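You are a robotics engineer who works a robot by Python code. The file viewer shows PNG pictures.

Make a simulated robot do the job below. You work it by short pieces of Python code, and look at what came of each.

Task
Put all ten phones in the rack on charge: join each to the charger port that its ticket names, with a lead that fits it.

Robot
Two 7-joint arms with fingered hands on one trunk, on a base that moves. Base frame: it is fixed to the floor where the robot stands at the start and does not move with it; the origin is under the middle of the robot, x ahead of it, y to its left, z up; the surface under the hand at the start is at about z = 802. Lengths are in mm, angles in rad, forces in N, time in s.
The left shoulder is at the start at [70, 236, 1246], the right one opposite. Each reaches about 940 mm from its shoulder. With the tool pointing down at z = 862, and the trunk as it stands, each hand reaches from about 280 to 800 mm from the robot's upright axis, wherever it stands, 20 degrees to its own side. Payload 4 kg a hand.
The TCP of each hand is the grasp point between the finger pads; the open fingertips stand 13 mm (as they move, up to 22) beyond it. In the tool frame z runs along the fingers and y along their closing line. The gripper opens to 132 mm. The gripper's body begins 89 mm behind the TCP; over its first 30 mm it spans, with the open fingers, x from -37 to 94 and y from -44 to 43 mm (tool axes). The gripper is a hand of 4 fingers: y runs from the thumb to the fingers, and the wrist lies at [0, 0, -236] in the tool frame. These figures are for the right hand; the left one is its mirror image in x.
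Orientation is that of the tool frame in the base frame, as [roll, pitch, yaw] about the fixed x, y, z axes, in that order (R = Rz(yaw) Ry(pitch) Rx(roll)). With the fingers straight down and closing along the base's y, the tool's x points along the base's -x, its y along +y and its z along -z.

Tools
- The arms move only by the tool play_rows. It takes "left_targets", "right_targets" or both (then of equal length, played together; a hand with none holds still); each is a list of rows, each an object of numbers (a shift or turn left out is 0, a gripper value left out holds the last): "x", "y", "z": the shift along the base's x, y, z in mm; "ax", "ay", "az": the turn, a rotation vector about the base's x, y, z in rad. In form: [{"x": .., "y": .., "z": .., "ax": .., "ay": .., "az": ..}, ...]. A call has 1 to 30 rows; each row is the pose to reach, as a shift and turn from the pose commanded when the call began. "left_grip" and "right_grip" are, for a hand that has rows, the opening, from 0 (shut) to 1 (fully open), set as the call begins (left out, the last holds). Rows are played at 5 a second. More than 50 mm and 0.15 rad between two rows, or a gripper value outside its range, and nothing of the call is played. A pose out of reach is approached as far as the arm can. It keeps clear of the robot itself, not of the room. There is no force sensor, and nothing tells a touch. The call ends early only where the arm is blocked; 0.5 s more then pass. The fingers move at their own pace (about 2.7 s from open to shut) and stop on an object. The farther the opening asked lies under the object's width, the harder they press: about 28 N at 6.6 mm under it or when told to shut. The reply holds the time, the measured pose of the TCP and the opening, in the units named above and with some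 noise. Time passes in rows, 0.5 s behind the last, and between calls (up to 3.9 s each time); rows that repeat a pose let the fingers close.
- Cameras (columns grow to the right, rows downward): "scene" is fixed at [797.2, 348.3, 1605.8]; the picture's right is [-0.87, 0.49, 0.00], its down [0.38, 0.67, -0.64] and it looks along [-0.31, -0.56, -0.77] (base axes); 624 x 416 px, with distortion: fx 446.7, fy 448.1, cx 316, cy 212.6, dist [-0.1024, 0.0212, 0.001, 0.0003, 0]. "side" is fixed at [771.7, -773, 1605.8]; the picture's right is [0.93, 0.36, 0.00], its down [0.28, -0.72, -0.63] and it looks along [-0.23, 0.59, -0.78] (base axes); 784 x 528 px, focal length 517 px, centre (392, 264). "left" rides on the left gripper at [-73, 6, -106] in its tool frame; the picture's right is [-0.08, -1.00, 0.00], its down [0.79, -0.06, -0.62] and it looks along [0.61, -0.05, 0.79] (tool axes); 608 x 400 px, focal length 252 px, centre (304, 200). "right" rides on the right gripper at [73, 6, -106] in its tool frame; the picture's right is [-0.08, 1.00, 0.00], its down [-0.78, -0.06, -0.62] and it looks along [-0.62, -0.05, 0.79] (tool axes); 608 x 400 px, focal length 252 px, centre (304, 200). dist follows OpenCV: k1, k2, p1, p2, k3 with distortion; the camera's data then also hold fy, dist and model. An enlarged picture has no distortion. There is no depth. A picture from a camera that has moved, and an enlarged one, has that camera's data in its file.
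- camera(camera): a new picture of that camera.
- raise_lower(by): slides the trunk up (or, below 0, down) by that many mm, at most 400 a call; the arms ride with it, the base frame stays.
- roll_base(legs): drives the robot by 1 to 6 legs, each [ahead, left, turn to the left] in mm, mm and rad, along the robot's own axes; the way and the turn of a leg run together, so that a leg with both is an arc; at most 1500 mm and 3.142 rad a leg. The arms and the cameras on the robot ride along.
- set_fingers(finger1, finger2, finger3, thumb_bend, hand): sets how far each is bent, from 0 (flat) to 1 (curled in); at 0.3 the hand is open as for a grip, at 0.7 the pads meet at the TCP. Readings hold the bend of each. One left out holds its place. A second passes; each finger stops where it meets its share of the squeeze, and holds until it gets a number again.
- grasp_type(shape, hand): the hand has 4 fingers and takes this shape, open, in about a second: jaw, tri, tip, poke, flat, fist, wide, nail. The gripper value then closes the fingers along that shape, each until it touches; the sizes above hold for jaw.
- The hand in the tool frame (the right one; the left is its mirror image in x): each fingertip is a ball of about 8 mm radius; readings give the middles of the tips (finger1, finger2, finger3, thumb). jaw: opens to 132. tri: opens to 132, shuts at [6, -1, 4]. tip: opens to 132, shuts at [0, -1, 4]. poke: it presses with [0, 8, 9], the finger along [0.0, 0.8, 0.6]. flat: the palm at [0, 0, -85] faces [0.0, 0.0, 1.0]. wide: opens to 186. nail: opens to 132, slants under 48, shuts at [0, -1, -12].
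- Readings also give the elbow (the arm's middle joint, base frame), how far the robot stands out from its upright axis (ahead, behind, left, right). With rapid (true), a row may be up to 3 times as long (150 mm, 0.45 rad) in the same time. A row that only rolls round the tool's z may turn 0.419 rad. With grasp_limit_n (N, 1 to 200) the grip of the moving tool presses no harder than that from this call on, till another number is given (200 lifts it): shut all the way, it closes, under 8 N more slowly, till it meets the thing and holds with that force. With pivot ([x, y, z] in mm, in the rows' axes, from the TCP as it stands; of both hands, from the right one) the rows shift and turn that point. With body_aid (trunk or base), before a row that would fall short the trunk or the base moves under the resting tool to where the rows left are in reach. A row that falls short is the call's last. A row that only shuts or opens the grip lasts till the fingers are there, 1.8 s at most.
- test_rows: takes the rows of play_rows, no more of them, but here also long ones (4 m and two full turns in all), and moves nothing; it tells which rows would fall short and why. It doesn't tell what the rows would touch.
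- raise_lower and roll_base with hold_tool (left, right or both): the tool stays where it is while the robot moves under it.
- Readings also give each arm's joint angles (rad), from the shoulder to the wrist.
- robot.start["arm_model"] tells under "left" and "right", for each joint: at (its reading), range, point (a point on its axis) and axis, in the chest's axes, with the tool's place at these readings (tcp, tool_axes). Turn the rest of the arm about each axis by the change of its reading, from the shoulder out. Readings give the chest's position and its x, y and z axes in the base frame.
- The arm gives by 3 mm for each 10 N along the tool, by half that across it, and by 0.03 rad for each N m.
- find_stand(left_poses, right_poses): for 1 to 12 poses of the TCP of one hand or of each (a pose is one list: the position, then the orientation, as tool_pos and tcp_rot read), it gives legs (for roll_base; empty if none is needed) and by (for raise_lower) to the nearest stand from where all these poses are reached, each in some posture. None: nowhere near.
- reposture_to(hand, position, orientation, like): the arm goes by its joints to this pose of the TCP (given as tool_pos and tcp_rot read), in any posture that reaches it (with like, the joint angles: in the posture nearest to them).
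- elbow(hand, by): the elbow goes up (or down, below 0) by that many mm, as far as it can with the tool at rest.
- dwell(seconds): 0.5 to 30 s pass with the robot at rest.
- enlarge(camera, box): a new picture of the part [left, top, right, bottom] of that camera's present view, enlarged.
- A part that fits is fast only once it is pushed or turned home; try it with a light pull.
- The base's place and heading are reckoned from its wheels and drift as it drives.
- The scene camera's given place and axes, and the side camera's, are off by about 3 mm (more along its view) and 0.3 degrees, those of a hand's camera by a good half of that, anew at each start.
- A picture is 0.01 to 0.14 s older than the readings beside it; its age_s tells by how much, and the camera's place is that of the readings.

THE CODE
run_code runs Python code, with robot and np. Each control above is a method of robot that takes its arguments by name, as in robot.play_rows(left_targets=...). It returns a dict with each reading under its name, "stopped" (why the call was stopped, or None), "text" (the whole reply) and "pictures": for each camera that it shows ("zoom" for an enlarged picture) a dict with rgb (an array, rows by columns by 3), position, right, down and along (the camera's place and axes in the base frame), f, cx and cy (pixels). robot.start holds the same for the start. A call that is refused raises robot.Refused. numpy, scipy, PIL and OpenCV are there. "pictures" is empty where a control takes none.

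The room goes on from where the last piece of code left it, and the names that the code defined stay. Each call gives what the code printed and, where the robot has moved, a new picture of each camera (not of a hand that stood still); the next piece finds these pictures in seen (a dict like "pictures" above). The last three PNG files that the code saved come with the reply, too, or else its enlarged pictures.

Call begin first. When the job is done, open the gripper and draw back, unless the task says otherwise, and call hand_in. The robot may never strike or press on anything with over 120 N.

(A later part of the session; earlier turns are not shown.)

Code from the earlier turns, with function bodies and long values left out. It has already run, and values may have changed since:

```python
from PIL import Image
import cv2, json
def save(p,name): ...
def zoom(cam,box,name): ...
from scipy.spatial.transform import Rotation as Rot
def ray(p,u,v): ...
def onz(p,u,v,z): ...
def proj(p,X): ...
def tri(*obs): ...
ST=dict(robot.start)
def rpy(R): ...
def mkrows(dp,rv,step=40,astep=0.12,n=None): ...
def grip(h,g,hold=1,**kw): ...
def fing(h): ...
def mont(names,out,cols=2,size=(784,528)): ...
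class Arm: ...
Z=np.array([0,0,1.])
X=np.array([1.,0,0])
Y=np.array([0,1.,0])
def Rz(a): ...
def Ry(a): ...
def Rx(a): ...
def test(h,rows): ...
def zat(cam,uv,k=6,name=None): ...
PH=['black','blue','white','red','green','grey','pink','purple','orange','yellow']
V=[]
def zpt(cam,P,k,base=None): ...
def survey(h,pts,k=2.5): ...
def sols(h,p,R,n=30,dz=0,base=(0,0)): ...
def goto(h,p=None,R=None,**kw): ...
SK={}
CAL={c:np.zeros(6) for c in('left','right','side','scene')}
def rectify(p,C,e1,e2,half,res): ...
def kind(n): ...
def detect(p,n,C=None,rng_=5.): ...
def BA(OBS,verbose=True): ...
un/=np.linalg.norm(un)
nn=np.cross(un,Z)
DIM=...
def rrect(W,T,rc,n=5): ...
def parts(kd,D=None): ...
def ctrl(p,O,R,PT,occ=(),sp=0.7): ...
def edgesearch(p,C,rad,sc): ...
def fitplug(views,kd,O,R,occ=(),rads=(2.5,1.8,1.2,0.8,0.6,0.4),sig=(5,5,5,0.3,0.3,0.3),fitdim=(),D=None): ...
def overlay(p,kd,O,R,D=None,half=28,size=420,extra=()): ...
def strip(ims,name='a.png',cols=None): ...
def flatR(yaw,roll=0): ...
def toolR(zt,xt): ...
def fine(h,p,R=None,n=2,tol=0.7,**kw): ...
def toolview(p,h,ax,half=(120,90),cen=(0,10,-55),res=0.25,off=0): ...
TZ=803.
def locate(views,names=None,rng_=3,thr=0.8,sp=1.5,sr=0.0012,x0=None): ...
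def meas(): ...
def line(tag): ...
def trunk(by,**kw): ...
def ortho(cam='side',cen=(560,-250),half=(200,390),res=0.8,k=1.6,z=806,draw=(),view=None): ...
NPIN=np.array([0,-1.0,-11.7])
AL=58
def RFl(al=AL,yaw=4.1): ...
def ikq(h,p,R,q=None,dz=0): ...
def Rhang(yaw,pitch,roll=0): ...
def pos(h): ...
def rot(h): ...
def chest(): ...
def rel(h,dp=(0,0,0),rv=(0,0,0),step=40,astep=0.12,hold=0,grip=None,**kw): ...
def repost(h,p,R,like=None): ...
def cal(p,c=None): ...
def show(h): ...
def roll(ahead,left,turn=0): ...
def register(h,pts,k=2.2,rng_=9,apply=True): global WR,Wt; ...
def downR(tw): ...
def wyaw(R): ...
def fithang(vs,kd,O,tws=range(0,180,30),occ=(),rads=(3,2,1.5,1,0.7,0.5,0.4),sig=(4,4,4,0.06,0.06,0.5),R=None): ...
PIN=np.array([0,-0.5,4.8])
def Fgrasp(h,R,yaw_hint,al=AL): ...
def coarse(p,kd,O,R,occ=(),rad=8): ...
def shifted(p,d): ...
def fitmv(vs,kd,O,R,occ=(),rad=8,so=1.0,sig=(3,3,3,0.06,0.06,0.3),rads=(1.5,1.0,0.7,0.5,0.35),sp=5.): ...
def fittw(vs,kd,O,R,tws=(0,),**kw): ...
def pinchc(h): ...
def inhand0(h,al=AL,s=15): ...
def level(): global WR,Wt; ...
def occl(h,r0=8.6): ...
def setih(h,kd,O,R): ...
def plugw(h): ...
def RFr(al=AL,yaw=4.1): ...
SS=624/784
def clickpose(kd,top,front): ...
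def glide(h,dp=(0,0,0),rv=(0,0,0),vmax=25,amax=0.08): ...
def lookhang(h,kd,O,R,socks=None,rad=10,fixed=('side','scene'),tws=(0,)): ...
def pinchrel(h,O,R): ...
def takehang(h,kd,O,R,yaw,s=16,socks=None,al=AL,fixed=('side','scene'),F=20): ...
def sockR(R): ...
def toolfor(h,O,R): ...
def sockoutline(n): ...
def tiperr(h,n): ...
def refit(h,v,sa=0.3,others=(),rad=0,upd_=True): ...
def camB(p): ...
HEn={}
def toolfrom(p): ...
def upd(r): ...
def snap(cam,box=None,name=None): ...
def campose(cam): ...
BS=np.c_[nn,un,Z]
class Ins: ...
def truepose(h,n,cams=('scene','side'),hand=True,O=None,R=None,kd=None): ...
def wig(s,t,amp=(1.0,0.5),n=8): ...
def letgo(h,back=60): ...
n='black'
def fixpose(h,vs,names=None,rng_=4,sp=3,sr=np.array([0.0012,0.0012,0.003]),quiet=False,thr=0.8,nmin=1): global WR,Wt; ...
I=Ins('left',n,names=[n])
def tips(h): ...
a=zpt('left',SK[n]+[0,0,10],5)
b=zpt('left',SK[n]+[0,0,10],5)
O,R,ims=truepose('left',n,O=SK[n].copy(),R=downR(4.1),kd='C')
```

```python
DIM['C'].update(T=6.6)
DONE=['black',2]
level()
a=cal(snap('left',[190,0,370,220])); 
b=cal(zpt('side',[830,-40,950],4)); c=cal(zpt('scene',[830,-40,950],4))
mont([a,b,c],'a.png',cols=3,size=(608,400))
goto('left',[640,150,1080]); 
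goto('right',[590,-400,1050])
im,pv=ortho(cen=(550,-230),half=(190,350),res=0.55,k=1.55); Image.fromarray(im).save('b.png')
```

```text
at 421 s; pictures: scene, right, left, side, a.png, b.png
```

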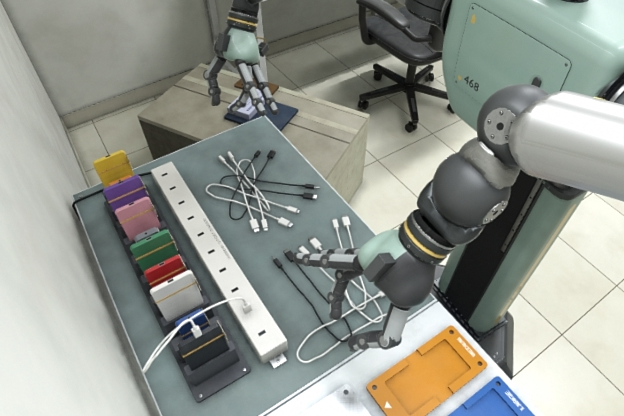

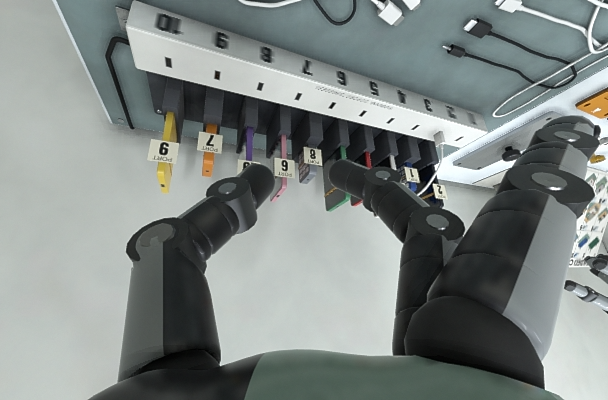

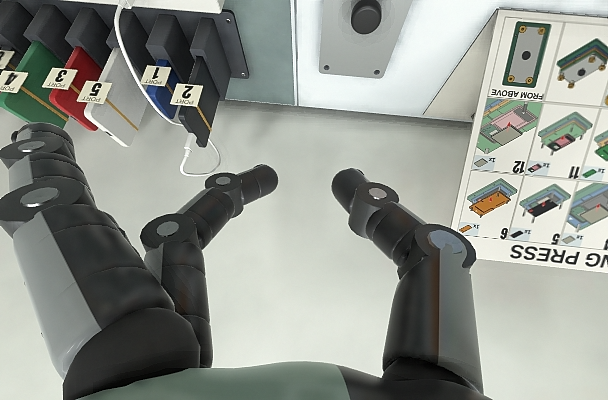

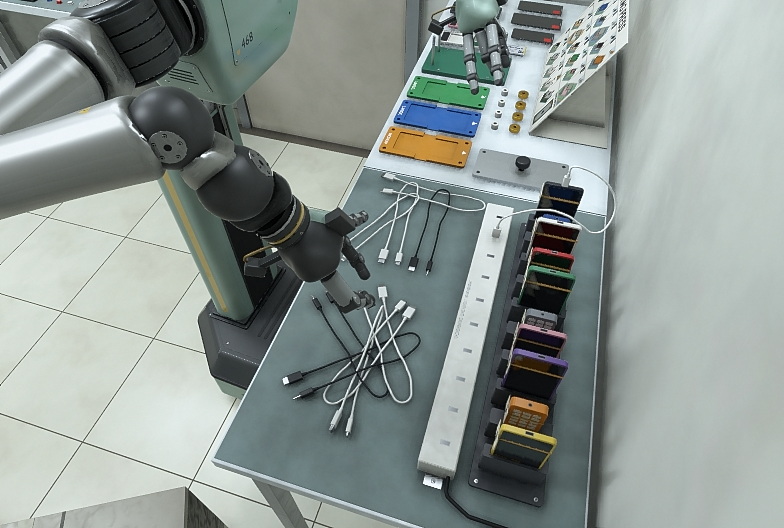

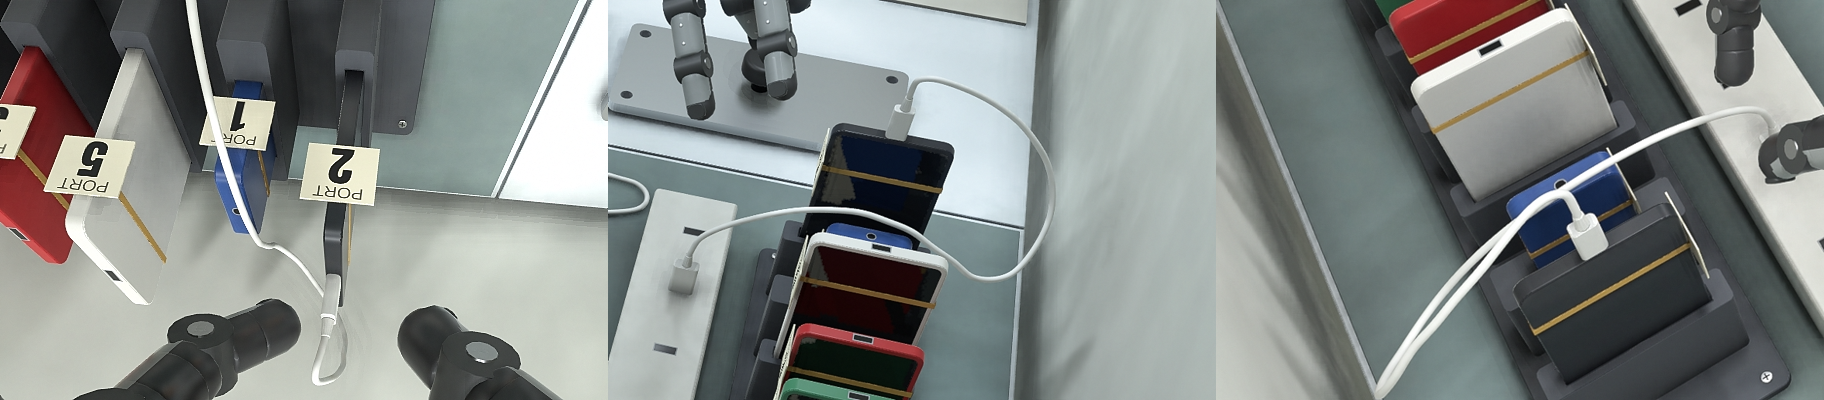

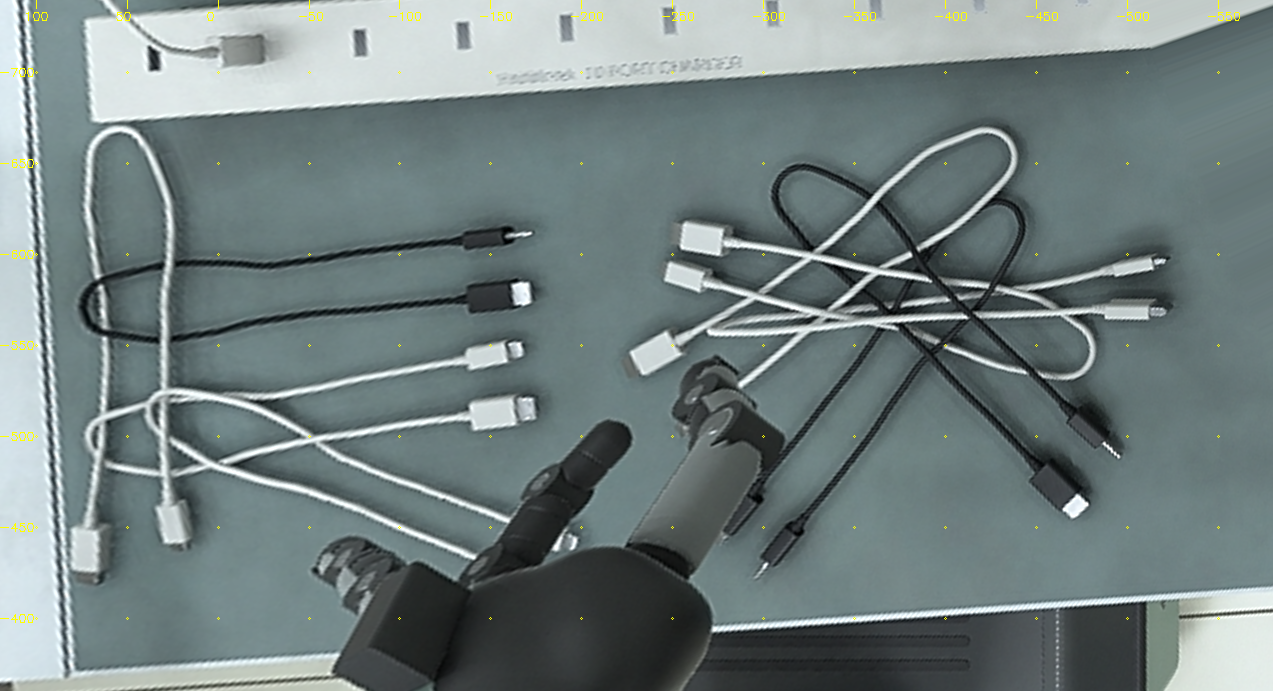

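```python
ims=[]
for nme in PH:
    best=None
    for p in V:
        if p['cam'] not in('left','right'): continue
        q=dict(p); B=camB(p); c=CAL[p['cam']]; q['position']=p['position']+B@c[:3]; q['right'],q['down'],q['along']=(B@cv2.Rodrigues(c[3:].copy())[0]).T
        uv=proj(q,np.array([SK[nme]+45*nn,SK[nme]-50*nn])); 
        if uv.min()<0 or uv[:,0].max()>608 or uv[:,1].max()>400: continue
        d=SK[nme]-q['position']; sc_=abs(d@un)+0.5*abs(d@nn+20)
        if best is None or sc_<best[0]: best=(sc_,q)
    im=rectify(best[1],SK[nme],-un,-nn,(22,55),0.25).copy()
    for g in range(-50,51,10): cv2.line(im,(0,220-4*g),(14,220-4*g),(255,255,0)); cv2.putText(im,str(g),(16,224-4*g),0,0.35,(255,255,0))
    ims.append(im)
strip(ims)
```

```text
at 421 s; pictures: a.png
```

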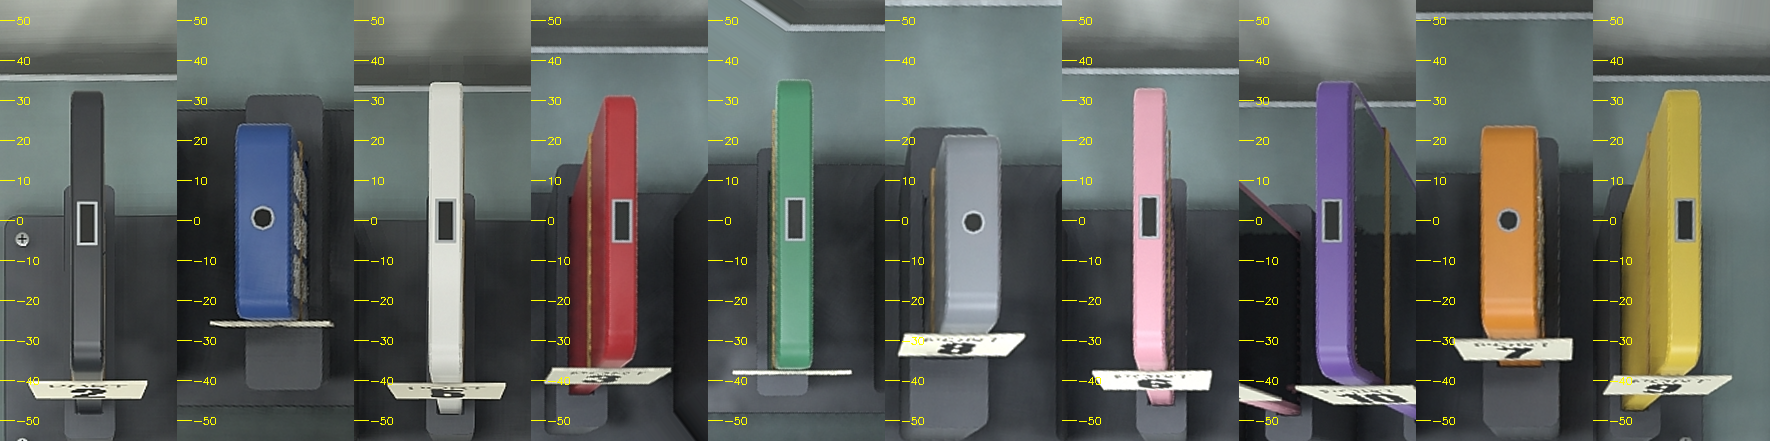

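```python
src5=r'''
HW=dict(zip(PH,[35,24.5,37,33,36.5,23.5,35,37,24.5,35]))
def handspheres(h,openw=0):
    ch=lambda pts:[(np.array(a[:3])*(1-t)+np.array(b[:3])*t,a[3]*(1-t)+b[3]*t) for a,b in zip(pts,pts[1:]) for t in np.linspace(0,1,6)]
    o=openw/2; S={}
    S['thumb']=ch([(0,-13-o,4,9.3),(0,-24.5-o,-15.5,10),(0,-45-o*0.35,-43,11),(0,-30,-95,11)])
    S['f2']=ch([(0,11+o,5.5,8),(0,28.5+o*0.8,-10.5,8),(0,42+o*0.35,-42,8.5),(0,30,-92,9)])
    sg=1 if h=='right' else -1
    for nm,x in(('f1',23*sg),('f3',-23*sg)): S[nm]=ch([(x,30,-92,9),(x,66,-56,9),(x,88,-30,8.5),(x,103,-12.5,8.5)])
    S['palm']=[(np.array([0,y,-118.]),36) for y in(-9,9)]+[(np.array([0,0,z*1.]),38) for z in(-160,-200,-236,-270)]
    S['cam']=[(np.array([82.*sg,6,-121]),20)]+ch([(35*sg,4,-120,7),(75*sg,4,-120,7)])
    return S
def obstacles(skip=()):
    B={}
    for nme in PH:
        c=SK[nme]; th=7 if kind(nme)=='P' else 4.3
        B[nme]=(c-[0,0,80],(HW[nme],th,80),4)
        B[nme+'_tk']=(c-(HW[nme]+1.5)*nn-[0,0,20],(0.3,15,14),0)
    B['charger']=((SK[1]+SK[10])/2-5*nn-[0,0,21],(25,280,21),2)
    for d in DONE:
        if d in skip: continue
        D=DIM[kind(d)]; B[str(d)+'_plug']=(SK[d]+[0,0,D['L']/2],(D['W']/2,D['T']/2,D['L']/2),2); B[str(d)+'_sr']=(SK[d]+[0,0,D['L']+5],(3,3,5),2)
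    B['wall']=(SK['green']+(135+50)*nn,(50,900,900),0)
    return B
def clearance(h,p,R,openw=0,skip=(),k=3):
    out=[]; B=obstacles(skip)
    for nm,sp in handspheres(h,openw).items():
        C=p+np.array([s[0] for s in sp])@R.T; r=np.array([s[1] for s in sp])
        for on,(c,hf,rc) in B.items():
            q=np.abs((C-c)@BS)-(np.array(hf)-rc); d=np.linalg.norm(np.maximum(q,0),axis=1)+np.minimum(q.max(1),0)-rc-r
            out.append((round(float(d.min()),1),nm,on))
    out.sort(); return out[:k]
def nominal(h,n,yaw=0,al=AL,s=17):
    sg=1 if h=='right' else -1; a=np.array([sg*np.cos(np.radians(al)),-0.08,np.sin(np.radians(al))]); a/=np.linalg.norm(a)
    t=np.array([0,1,0.09]); t-=a*(t@a); t/=np.linalg.norm(t); r=np.c_[a,np.cross(t,a),t]
    Rp=downR(4.1+yaw); R=Rp@r.T
    if R[:,2]@(Rz(yaw)@nn)<0: R=downR(184.1+yaw)@r.T
    return SK[n]-R@(PIN+s*a),R
'''
open('fit5.py','w').write(src5); exec(src5)
for nme in PH[1:]:
    for h in('left','right'):
        for yaw in ((-90,-60,-45,-30,-20,-12,0,12,20,30,45,60,90) if kind(nme)=='P' else (0,)):
            c=[x for x in clearance(h,*nominal(h,nme,yaw),k=8) if x[2]!=nme][:2]
            if kind(nme)!='P' or c[0][0]>0: print(nme,h,yaw,c)
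```

```text
blue left -90 [(19.3, 'f2', 'blue_tk'), (19.6, 'f2', 'black_tk')]
blue left -60 [(9.0, 'thumb', 'black_sr'), (9.3, 'thumb', 'black')]
blue left 45 [(5.9, 'f2', 'white'), (9.5, 'f1', 'red')]
blue left 60 [(8.9, 'f2', 'white'), (14.4, 'f1', 'white')]
blue left 90 [(11.8, 'thumb', 'white_tk'), (16.9, 'thumb', 'blue_tk')]
blue right -90 [(16.9, 'thumb', 'blue_tk'), (17.0, 'thumb', 'black_tk')]
blue right -60 [(4.9, 'f2', 'black_sr'), (8.5, 'f2', 'black_plug')]
blue right -20 [(2.1, 'f2', 'black_plug'), (2.2, 'thumb', 'white_tk')]
blue right -12 [(2.6, 'thumb', 'white'), (3.9, 'thumb', 'white_tk')]
blue right 60 [(1.7, 'thumb', 'white'), (20.1, 'f2', 'blue_tk')]
blue right 90 [(14.3, 'f2', 'white_tk'), (19.3, 'f2', 'blue_tk')]
white left 0 [(23.7, 'f1', 'green'), (29.4, 'f1', 'green_tk')]
white right 0 [(22.4, 'f3', 'black_sr'), (23.5, 'f1', 'black_sr')]
red left 0 [(18.4, 'thumb', 'white'), (22.4, 'f2', 'green')]
red right 0 [(20.1, 'f2', 'white'), (21.2, 'thumb', 'green')]
green left 0 [(28.0, 'f1', 'pink'), (33.5, 'f1', 'pink_tk')]
green right 0 [(16.0, 'f1', 'white'), (21.7, 'f1', 'white_tk')]
grey left -90 [(14.1, 'f2', 'green_tk'), (18.8, 'f2', 'grey_tk')]
grey left -60 [(1.6, 'thumb', 'green'), (19.5, 'f2', 'grey_tk')]
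grey left 45 [(3.9, 'f1', 'purple'), (10.6, 'f2', 'pink')]
grey left 60 [(13.7, 'f2', 'pink'), (17.3, 'thumb', 'grey_tk')]
grey left 90 [(15.8, 'thumb', 'pink_tk'), (16.4, 'thumb', 'grey_tk')]
grey right -90 [(11.9, 'thumb', 'green_tk'), (16.4, 'thumb', 'grey_tk')]
grey right -60 [(8.8, 'f2', 'green'), (14.6, 'f1', 'green')]
grey right -45 [(5.9, 'f2', 'green'), (7.7, 'f1', 'red')]
grey right 12 [(2.8, 'thumb', 'pink'), (10.3, 'f2', 'green_tk')]
grey right 20 [(2.3, 'thumb', 'pink'), (10.9, 'f2', 'green_tk')]
grey right 30 [(2.3, 'thumb', 'pink'), (13.7, 'f2', 'green_tk')]
grey right 45 [(4.1, 'thumb', 'pink'), (20.2, 'f2', 'green_tk')]
grey right 60 [(7.6, 'thumb', 'pink'), (19.5, 'f2', 'grey_tk')]
grey right 90 [(18.5, 'f2', 'pink_tk'), (18.8, 'f2', 'grey_tk')]
pink left 0 [(22.5, 'f2', 'purple'), (27.3, 'f1', 'purple_tk')]
pink right 0 [(12.0, 'f1', 'green'), (17.4, 'f1', 'green_tk')]
purple left 0 [(31.9, 'f1', 'yellow'), (35.2, 'thumb', 'purple_tk')]
purple right 0 [(35.2, 'thumb', 'purple_tk'), (36.6, 'f2', 'purple_tk')]
orange left -90 [(15.3, 'f2', 'purple_tk'), (19.3, 'f2', 'orange_tk')]
orange left -60 [(3.3, 'thumb', 'purple'), (20.1, 'f2', 'orange_tk')]
orange left 0 [(0.1, 'thumb', 'purple'), (11.5, 'thumb', 'purple_tk')]
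orange left 12 [(3.9, 'thumb', 'purple'), (5.4, 'thumb', 'purple_tk')]
orange left 20 [(3.9, 'thumb', 'purple_tk'), (7.6, 'thumb', 'purple')]
orange left 30 [(6.1, 'thumb', 'purple_tk'), (12.7, 'f2', 'yellow')]
orange left 45 [(14.2, 'f2', 'yellow'), (14.7, 'thumb', 'purple_tk')]
orange left 60 [(17.3, 'f2', 'yellow'), (17.9, 'thumb', 'orange_tk')]
orange left 90 [(16.9, 'thumb', 'orange_tk'), (19.1, 'thumb', 'yellow_tk')]
orange right -90 [(12.7, 'thumb', 'purple_tk'), (16.9, 'thumb', 'orange_tk')]
orange right -60 [(10.2, 'f2', 'purple'), (15.2, 'f1', 'purple')]
orange right -45 [(6.9, 'f2', 'purple'), (7.4, 'f1', 'pink')]
orange right 12 [(7.8, 'thumb', 'yellow'), (9.6, 'f1', 'pink_tk')]
orange right 20 [(7.3, 'thumb', 'yellow'), (12.3, 'f2', 'purple_tk')]
orange right 30 [(7.4, 'thumb', 'yellow'), (14.4, 'f2', 'purple_tk')]
orange right 45 [(8.8, 'thumb', 'yellow'), (20.4, 'f2', 'purple_tk')]
orange right 60 [(12.2, 'thumb', 'yellow'), (20.1, 'f2', 'orange_tk')]
orange right 90 [(19.3, 'f2', 'orange_tk'), (22.0, 'f2', 'yellow_tk')]
yellow left 0 [(33.6, 'thumb', 'yellow_tk'), (34.9, 'f2', 'yellow_tk')]
yellow right 0 [(8.2, 'f1', 'purple'), (13.6, 'f1', 'purple_tk')]
at 421 s; pictures: none, as the robot has not moved
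```

```python
def los(h,p,R,n):
    c=p+R@HEn[h][0]; C=SK[n]+np.linspace(0.1,1,60)[:,None]*(c-SK[n]); m=[]
    for on,(cc,hf,rc) in obstacles().items():
        if on in(n,): continue
        q=np.abs((C-cc)@BS)-(np.array(hf)-rc); m.append((round(float((np.linalg.norm(np.maximum(q,0),axis=1)+np.minimum(q.max(1),0)-rc).min()),1),on))
    return min(m)
for nme,h,ys in(('blue','left',(-80,-70,-60)),('grey','right',(80,70,60)),('grey','left',(-75,)),('orange','right',(80,60,40,20)),('orange','left',(20,-75))):
    for al in(58,66):
        for yaw in ys:
            p,R=nominal(h,nme,yaw,al); print(nme,h,al,yaw,[x for x in clearance(h,p,R,k=8) if x[2]!=nme][0],los(h,p,R,nme))
def plugat(kd,x,y,yaw,views,roll_=0,z=None):
    """x,y: middle of the body's front face"""
    z=TZ+(DIM[kd]['T'] if roll_==0 else DIM[kd]['W'])/2 if z is None else z
    O,R,q,_=fitmv(views,kd,[x,y,z],flatR(yaw,roll_),rad=5,so=0.1,sp=3,sig=(3,3,0.3,0.01,0.01,0.15))
    print(kd,O,'yaw',np.degrees(np.arctan2(R[1,0],R[0,0])).round(1),q); return O,R
v1=cal(zpt('side',[590,-155,806],9)); v2=cal(zpt('scene',[590,-155,806],9))
OA,RA=plugat('A',578,-161,-87,[v1,v2]); OP,RP=plugat('P',610,-159,-86,[v1,v2])
O,R,inf=fitplug([v1,v2],'P',OP,RP,sig=(1,1,1,0.01,0.01,0.1),fitdim=('L','W','T','l','w','rc'),rads=(1,0.8,0.6,0.4)); print(O,inf)
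strip([overlay(v,'A',OA,RA) for v in(v1,v2)]+[overlay(v,'P',O,R,inf['D']) for v in(v1,v2)])
```

```text
blue left 58 -80 (19.0, 'thumb', 'black') (-1.5, 'black')
blue left 58 -70 (13.1, 'thumb', 'black') (-0.4, 'black')
blue left 58 -60 (9.0, 'thumb', 'black_sr') (1.8, 'black')
blue left 66 -80 (19.3, 'f2', 'blue_tk') (1.8, 'black_plug')
blue left 66 -70 (18.2, 'thumb', 'black') (7.7, 'black')
blue left 66 -60 (13.9, 'thumb', 'black') (9.9, 'black')
grey right 58 80 (17.8, 'thumb', 'pink') (-3.3, 'pink')
grey right 58 70 (11.7, 'thumb', 'pink') (-2.2, 'pink')
grey right 58 60 (7.6, 'thumb', 'pink') (-0.1, 'pink')
grey right 66 80 (18.8, 'f2', 'grey_tk') (4.7, 'pink')
grey right 66 70 (17.0, 'thumb', 'pink') (5.9, 'pink')
grey right 66 60 (12.5, 'thumb', 'pink') (8.2, 'pink')
grey left 58 -75 (9.9, 'thumb', 'green') (-3.4, 'green')
grey left 66 -75 (15.7, 'thumb', 'green') (-0.8, 'green')
orange right 58 80 (19.4, 'f2', 'orange_tk') (1.8, 'yellow')
orange right 58 60 (12.2, 'thumb', 'yellow') (4.9, 'yellow')
orange right 58 40 (8.1, 'thumb', 'yellow') (8.5, 'yellow_tk')
orange right 58 20 (7.3, 'thumb', 'yellow') (19.0, 'orange_tk')
orange right 66 80 (19.3, 'f2', 'orange_tk') (9.4, 'yellow')
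orange right 66 60 (16.5, 'thumb', 'yellow') (12.8, 'yellow')
orange right 66 40 (11.6, 'thumb', 'yellow') (15.1, 'yellow_tk')
orange right 66 20 (9.7, 'thumb', 'yellow') (21.3, 'orange_tk')
orange left 58 20 (3.9, 'thumb', 'purple_tk') (18.9, 'orange_tk')
orange left 58 -75 (10.9, 'thumb', 'purple') (-3.4, 'purple')
orange left 66 20 (7.3, 'thumb', 'purple_tk') (21.1, 'orange_tk')
orange left 66 -75 (16.5, 'thumb', 'purple') (0.6, 'purple')
A [ 579.35 -162.7   807.2 ] yaw -83.9 [(112, 0.46), (127, 0.7)]
P [ 611.41 -159.86  806.16] yaw -83.1 [(86, 0.59), (100, 0.6)]
[ 611.32 -159.74  806.46] {'q': [(89, 0.75), (103, 0.88)], 'D': {'L': np.float64(21.97793710478563), 'W': np.float64(9.132851512794895), 'T': np.float64(9.202234243009595), 'rc': np.float64(1.120842699799473), 'l': np.float64(9.395040988635898), 'w': np.float64(3.1588864717960097), 't': 3.5, 'ch': 0.7, 'cl': 1.5, 'sl': 9, 'r1': 3.0, 'r2': 2.1}, 'sd': array([0.1 , 0.37, 0.29, 0.01, 0.01, 0.01])}
at 421 s; pictures: a.png
```

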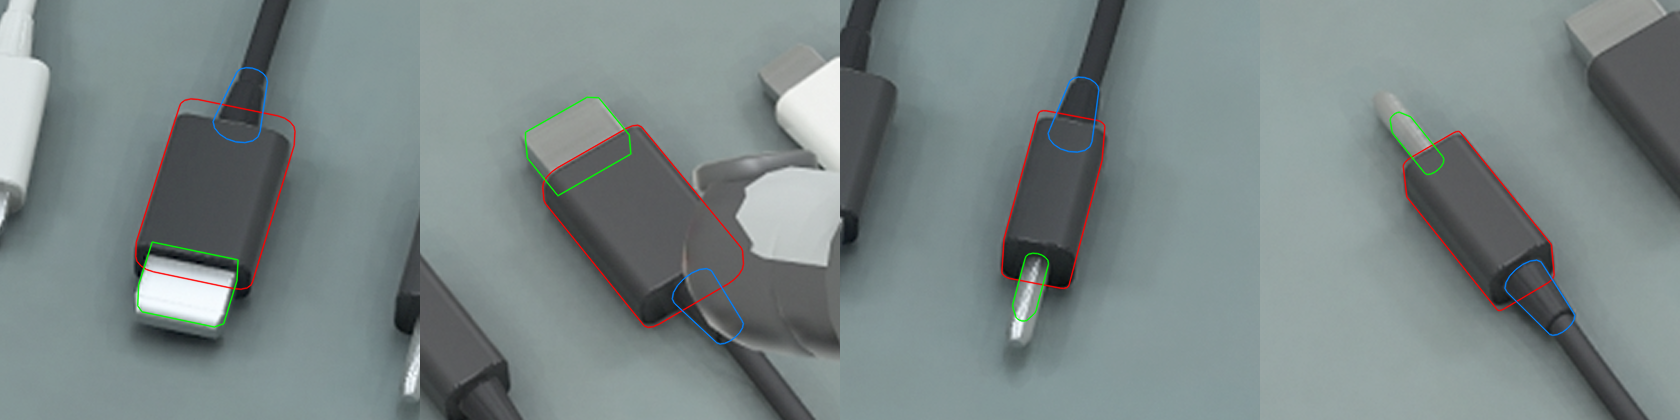

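```python
src6=r'''
TZ=802.4
def vertR(R,sg): 
    a=R[:,0]*[1,1,0]; return toolR(-Z,sg*a)
def hoverfit(h,kd,O,R,G):
    v=cal(zpt(h,O-8*R[:,0],4))
    O2,R2,q,_=fitmv([v],kd,O,R,occ=occl(h),rad=6,sp=4,sig=(3,3,0.01,0.001,0.001,0.1))
    o,d=ray(v,*proj(v,O2)); O2=o+d*(O[2]-o[2])/d[2]
    O2,R2,q,_=fitmv([v],kd,O2,R2,occ=occl(h),rad=0,sig=(3,3,0.01,0.001,0.001,0.1))
    print(' hover fit',O2,'moved',(O2-O).round(1),'yaw',np.degrees(np.arctan2(R2[1,0],R2[0,0])).round(1),q)
    return O2,R2,overlay(v,kd,O2,R2,half=45)
def drag(h,kd,O,R,sg,delta,turn=0,s=8,extra=4,wd=None):
    wd=DIM[kd]['W'] if wd is None else wd
    Rg=vertR(R,sg); G=O-s*R[:,0]; G[2]=TZ+9.5
    if ST[h+'_shape']!='tip': upd(robot.grasp_type(shape='tip',hand=h))
    grip(h,(wd+extra)/132,hold=12,grasp_limit_n=200)
    r=fine(h,G+[0,0,32]-Rg@PIN,Rg)
    if not r['ok']: return None
    O,R,im=hoverfit(h,kd,O,R,G); Rg=vertR(R,sg); G=O-s*R[:,0]; G[2]=TZ+9.5
    fine(h,G+[0,0,12]-Rg@PIN,Rg,n=3)
    rel(h,G+[0,0,-0.5]-Rg@PIN-pos(h),step=4,hold=1); print(' down err',pos(h)+Rg@PIN-G)
    a=snap(h,[204,110,404,240])
    grip(h,0.0,hold=8,grasp_limit_n=4); print(' width',ST[h+'_width'])
    rel(h,delta,Z*np.radians(turn),step=5,astep=0.06,hold=1); b=snap(h,[204,110,404,240])
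    grip(h,(wd+8)/132,hold=4); rel(h,(0,0,45),step=15)
    M=Rz(turn); mont([im,a,b],'a.png',cols=3,size=(500,360))
    return G*[1,1,0]+M@(O-G*[1,1,0])+delta,M@R
def nailpick(h,kd,O,R,sg,s=10,wd=None,lift=40,off=0,extra=9):
    wd=DIM[kd]['W'] if wd is None else wd
    if ST[h+'_shape']!='nail': upd(robot.grasp_type(shape='nail',hand=h))
    grip(h,(wd+extra)/132,hold=14,grasp_limit_n=200)
    Rg=vertR(R,sg); G=O-s*R[:,0]; G[2]=TZ+9.2
    r=fine(h,G+[0,0,28]-Rg@NPIN,Rg)
    if not r['ok']: return None
    O,R,im=hoverfit(h,kd,O,R,G); Rg=vertR(R,sg); G=O-s*R[:,0]+off*Rg[:,1]; G[2]=TZ+9.2
    fine(h,G+[0,0,11]-Rg@NPIN,Rg)
    rel(h,G+[0,0,-2.5]-Rg@NPIN-pos(h),step=4,hold=1); print(' down err',pos(h)+Rg@NPIN-G)
    a=snap(h,[204,120,404,252])
    grip(h,0.0,hold=8,grasp_limit_n=5); print(' width',ST[h+'_width'])
    rel(h,(0,0,lift),step=8,hold=1); print(' width',ST[h+'_width']); b=snap(h,[204,120,404,252])
    mont([im,a,b],'a.png',cols=3,size=(500,360)); return O,R
'''
open('fit6.py','w').write(src6); exec(src6)
DIM['P'].update(L=22,W=9,T=9,rc=2.0,l=13,w=3.5,t=3.5,ch=0.7,cl=2,r1=3.1,r2=2.1)
goto('left',[640,200,1030]); 
trunk(150); show('left'); show('right')
OA,RA=np.array([579.3,-163.5,TZ+4]),flatR(-84)
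goto('right',[580,-260,950],toolR(-Z,-X-0.3*Y)); goto('right',[580,-175,880],vertR(RA,1)); show('right')
OA,RA=drag('right','A',OA,RA,1,np.array([2,-36,0.]))
```

```text
left pos [ 639.3  201.3 1181.9] z [ 0.55 -0.05 -0.84] x [0.84 0.04 0.55] w 116.1 q [ 2.24  0.94 -2.17  2.34 -1.09 -0.31  1.35] elb [ 372.  473. 1527.] t 423.9
right pos [ 588.2 -400.7 1198.5] z [ 0.45  0.27 -0.85] x [-0.74 -0.43 -0.53] w 116.7 q [ 1.89  1.61 -1.63  2.22 -1.23  0.09  0.13] elb [ 200. -615. 1404.] t 423.9
right pos [ 578.6 -174.7  881.6] z [-0.01  0.   -1.  ] x [ 0.1  -0.99 -0.  ] w 116.7 q [ 1.42  0.49 -2.05  1.69 -1.04 -0.19 -0.5 ] elb [ 494. -406. 1345.] t 429.9
 hover fit [ 580.6  -163.37  806.4 ] moved [ 1.3  0.1 -0. ] yaw -83.9 [(122, 0.84)]
 down err [-0.65 -0.14  0.3 ]
 width 10.9
at 448 s; pictures: scene, right, left, side, a.png
```

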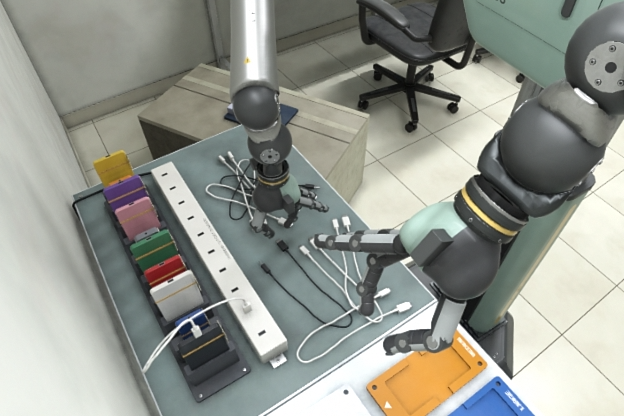

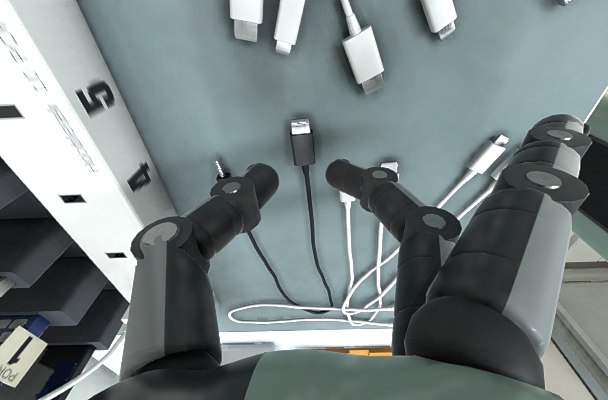

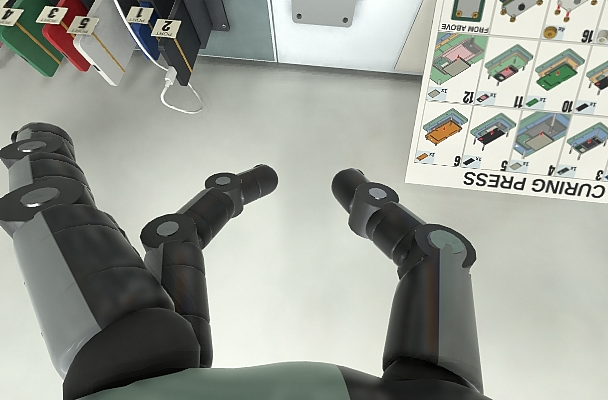

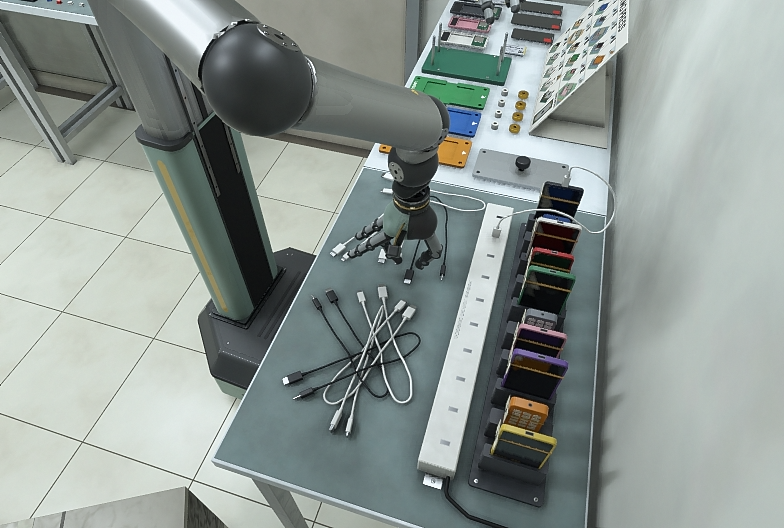

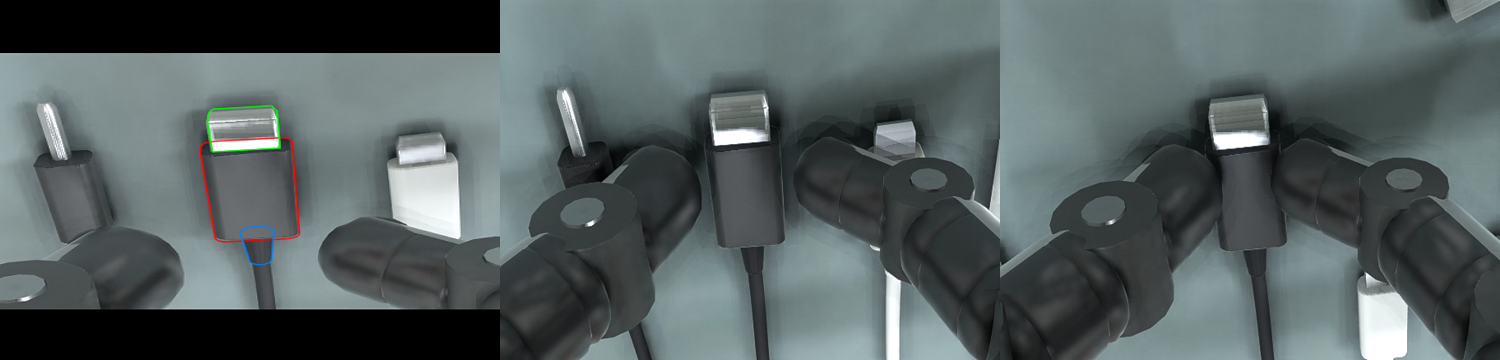

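```python
nailpick('right','A',OA,RA,1,s=11)
goto('right',[580,-290,900],step=15); print(ST['right_width'])
a=zpt('side',[560,-100,820],2.5)
goto('right',[590,-230,1120],step=20); print(ST['right_width']); show('right')
b=zpt('side',[560,-100,820],2.5); mont([a,b],'b.png',size=(784,528))
for yaw in(-84,-40,0,40,90,135,180):
    print(yaw,*ikq('right',[610,-120,1310],toolR(-Z,Rz(yaw)@X)))
```

```text
hover fit [ 582.11 -196.53  806.4 ] moved [-0.5  2.8 -0. ] yaw -82.6 [(119, 0.88)]
 down err [-0.22 -0.35 -0.8 ]
 width 12.4
 width 11.3
11.3
11.3
right pos [ 589.5 -231.9 1117.7] z [-0.01 -0.   -1.  ] x [ 0.13 -0.99  0.  ] w 11.3 q [ 2.01  0.7  -2.06  2.02 -1.26  0.22 -0.43] elb [ 448. -466. 1512.] t 468.5
-84 [ 2.42  0.33 -2.07  1.75 -1.25  0.75 -0.33] 0.0 0.22 [ 416. -348. 1648.]
-40 [ 2.42  0.33 -2.07  1.75 -1.25  0.75 -1.1 ] 0.0 0.22 [ 416. -348. 1648.]
0 [ 2.42  0.33 -2.07  1.75 -1.24  0.75 -1.8 ] 0.0 0.22 [ 416. -348. 1648.]
40 [ 2.45  0.32 -2.11  1.76 -1.2   0.77 -2.48] 0.0 0.27 [ 411. -344. 1654.]
90 [ 2.75  0.08 -2.57  1.84 -0.46  0.94 -3.  ] 17.8 0.0 [ 340. -274. 1715.]
135 [ 2.42  0.33 -2.07  1.75 -1.25  0.74  2.12] 0.0 0.21 [ 417. -348. 1647.]
180 [ 2.42  0.33 -2.07  1.75 -1.25  0.75  1.34] 0.0 0.22 [ 416. -348. 1648.]
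at 469 s; pictures: scene, right, side, a.png, b.png
```

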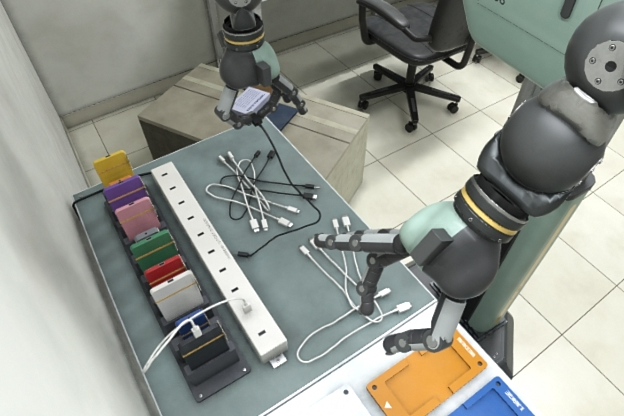

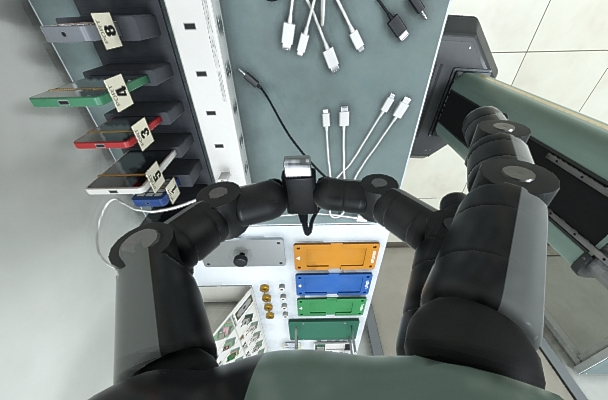

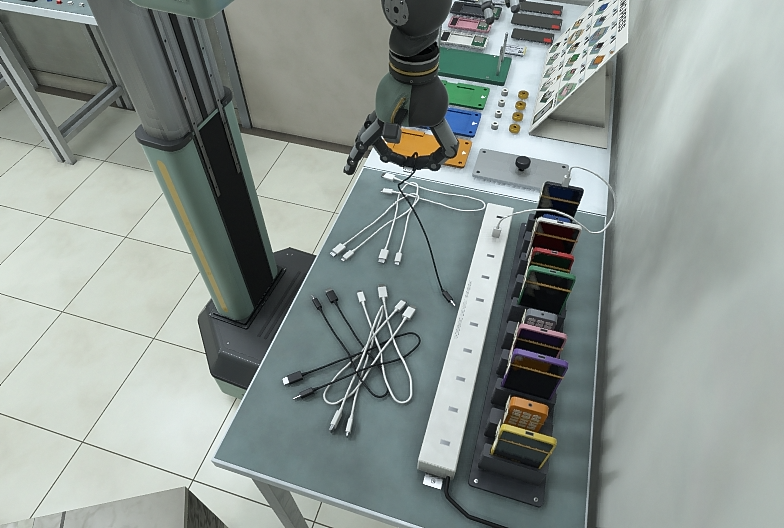

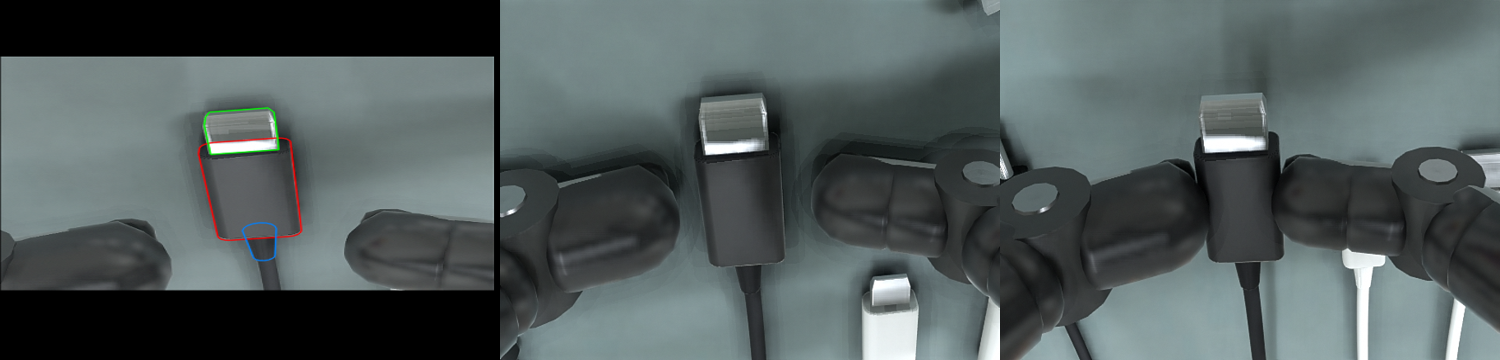

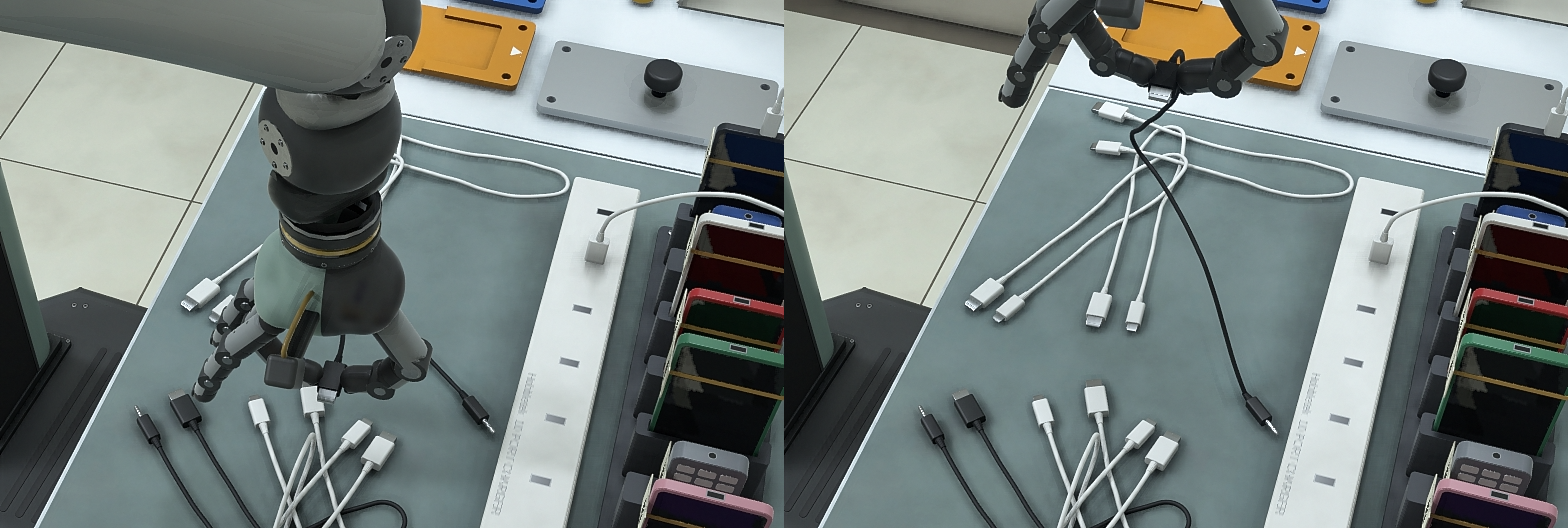

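```python
goto('right',[620,-170,1250],step=20)
glide('right',np.array([620,-130,1325])-pos('right')); show('right')
grip('left',0.3,hold=6,grasp_limit_n=200)
goto('left',[620,130,960],RFl(66,-40)); show('left')
upd(robot.dwell(seconds=2))
Pg=np.array([615,-100,905.])
a=cal(zpt('side',Pg,5)); b=cal(zpt('scene',Pg,5)); mont([a,b],'a.png',size=(784,528))
```

```text
right pos [ 620.7 -131.  1324.5] z [-0.01 -0.   -1.  ] x [ 0.13 -0.99  0.  ] w 9.8 q [ 2.46  0.32 -2.11  1.71 -1.26  0.79 -0.42] elb [ 406. -349. 1655.] t 474.3
left pos [618.1 130.  961.1] z [ 0.31 -0.26 -0.91] x [ 0.7  -0.59  0.41] w 37.6 q [ 1.58  0.83 -2.14  2.01 -0.64 -0.38  0.3 ] elb [ 438.  444. 1393.] t 479.3
at 483 s; pictures: scene, right, left, side, a.png
```

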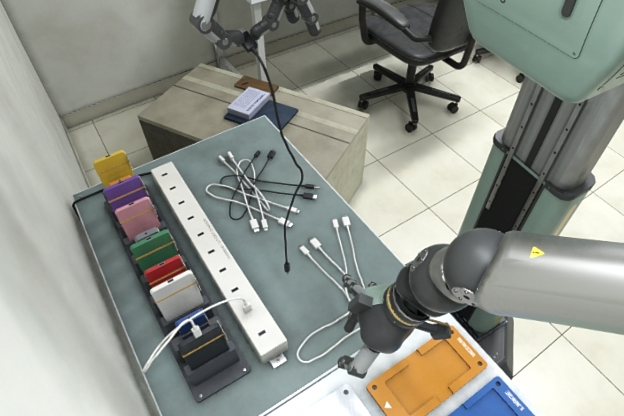

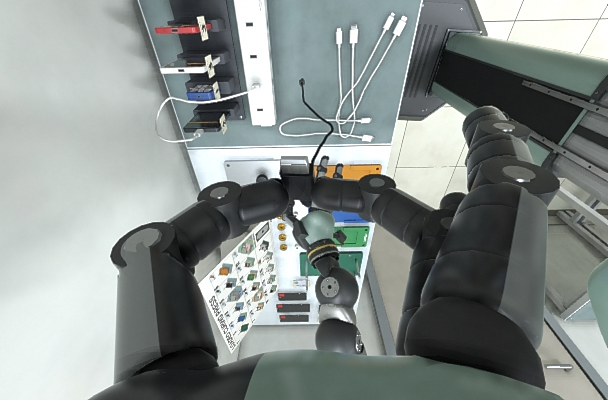

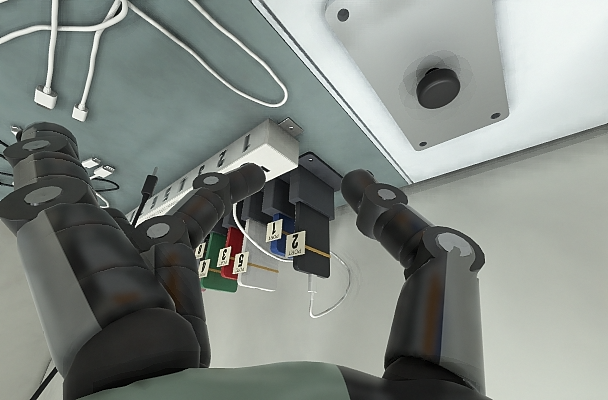

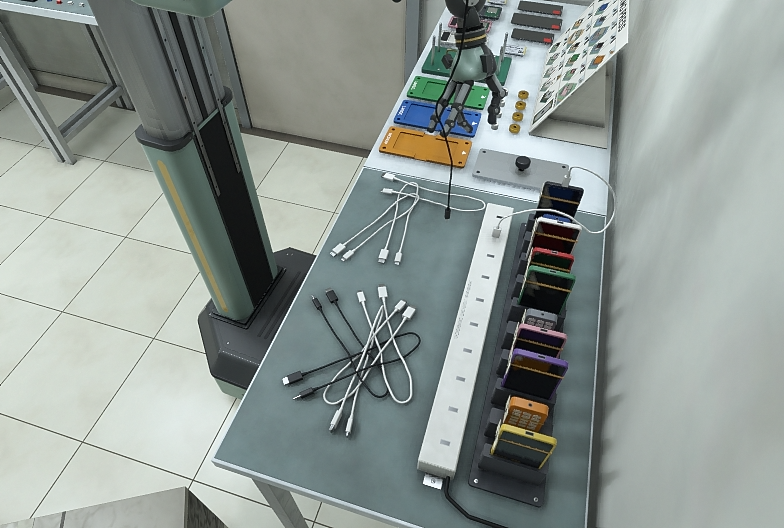

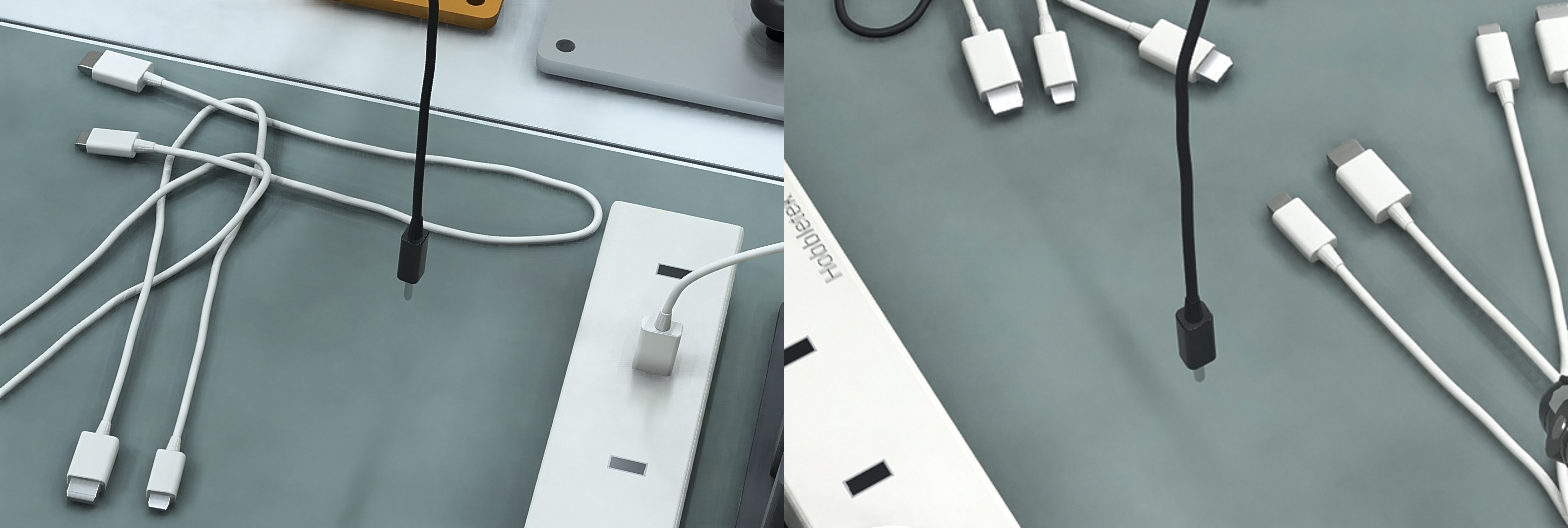

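```python
def hangfrom(kd,a,b,pa,pb,tws=range(0,180,30)):
    """pa,pb: middle of the plug's body in the 784x528 tiles of side and scene"""
    P,e=tri((a,*pa),(b,pb[0]*SS,pb[1]*SS)); O=P-[0,0,DIM[kd]['L']/2]
    return fittw([a,b],kd,O,downR(0),tws=tws,so=0.2,rad=4,sp=4,sig=(3,3,3,0.15,0.15,0.4))
OP,RP,ims=hangfrom('P',a,b,(412,257),(412,338),tws=(0,22,45,67))
def spin(R,yaw):
    """for a square body: the quarter turn whose width direction is nearest to yaw"""
    c=[Rot.from_rotvec(R[:,0]*k*np.pi/2).as_matrix()@R for k in range(4)]
    return max(c,key=lambda M:M[:,1]@(Rz(yaw)@X))
RP=spin(RP,-50); yw=np.degrees(np.arctan2(RP[1,1],RP[0,1])); print(yw)
def nearhang(h,kd,O,R,yaw,al=AL,d=50,socks=None,fixed=('side','scene')):
    Rg=Fgrasp(h,R,yaw,al); G=O-16*R[:,0]; hz=Rg[:,2]*[1,1,0]; hz/=np.linalg.norm(hz)
    r=goto(h,G-(d+15)*hz-Rg@PIN+[0,0,5],Rg,step=25)
    if not r['ok']: return None
    fine(h,G-d*hz-Rg@PIN,Rg); show(h); upd(robot.dwell(seconds=1))
    return lookhang(h,kd,O,R,socks=socks,fixed=fixed)
OP,RP,i2=nearhang('left','P',OP,RP,yw,al=64,socks=SK[4])
v=cal(zpt('left',OP,5)); c=cal(zpt('side',OP,9))
O,R,inf=fitplug([v,c],'P',OP,RP,occ=occl('left'),sig=(1,1,1,0.02,0.02,0.1),fitdim=('L','W','T','l','w','rc','ch','cl'),rads=(1,0.8,0.6,0.4)); print(O,{k:round(float(x),2) for k,x in inf['D'].items()},inf['q'])
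strip(i2+[overlay(v,'P',O,R,inf['D'])])
```

```text
fit [618.98 -78.71 880.8 ] axis [-0. -0. -1.] wyaw -60.1 [(89, 0.72), (71, 0.68)] offs [0.3]
-60.12984401448159
left pos [594.  -34.  900.7] z [ 0.22 -0.38 -0.9 ] x [ 0.44 -0.78  0.44] w 37.6 q [ 1.4   0.42 -2.11  1.79 -0.53 -0.37  0.12] elb [ 505.  324. 1340.] t 488.7
fixpose [-1.13 -0.47 -0.49] [-0.6 -0.   1.4] 0.12 [4, 5, 7, 8, 9, 10] 
fit [618.8  -79.65 881.04] axis [-0.  0. -1.] wyaw -26.6 [(120, 0.82), (90, 0.88), (72, 0.76)] offs [0.2, 0.4]
[618.82 -79.63 880.92] {'L': 21.74, 'W': 8.55, 'T': 9.45, 'rc': 1.65, 'l': 13.17, 'w': 3.29, 't': 3.5, 'ch': 0.28, 'cl': 1.89, 'sl': 9.0, 'r1': 3.1, 'r2': 2.1} [(110, 0.94), (90, 0.93)]
at 492 s; pictures: scene, left, side, a.png
```

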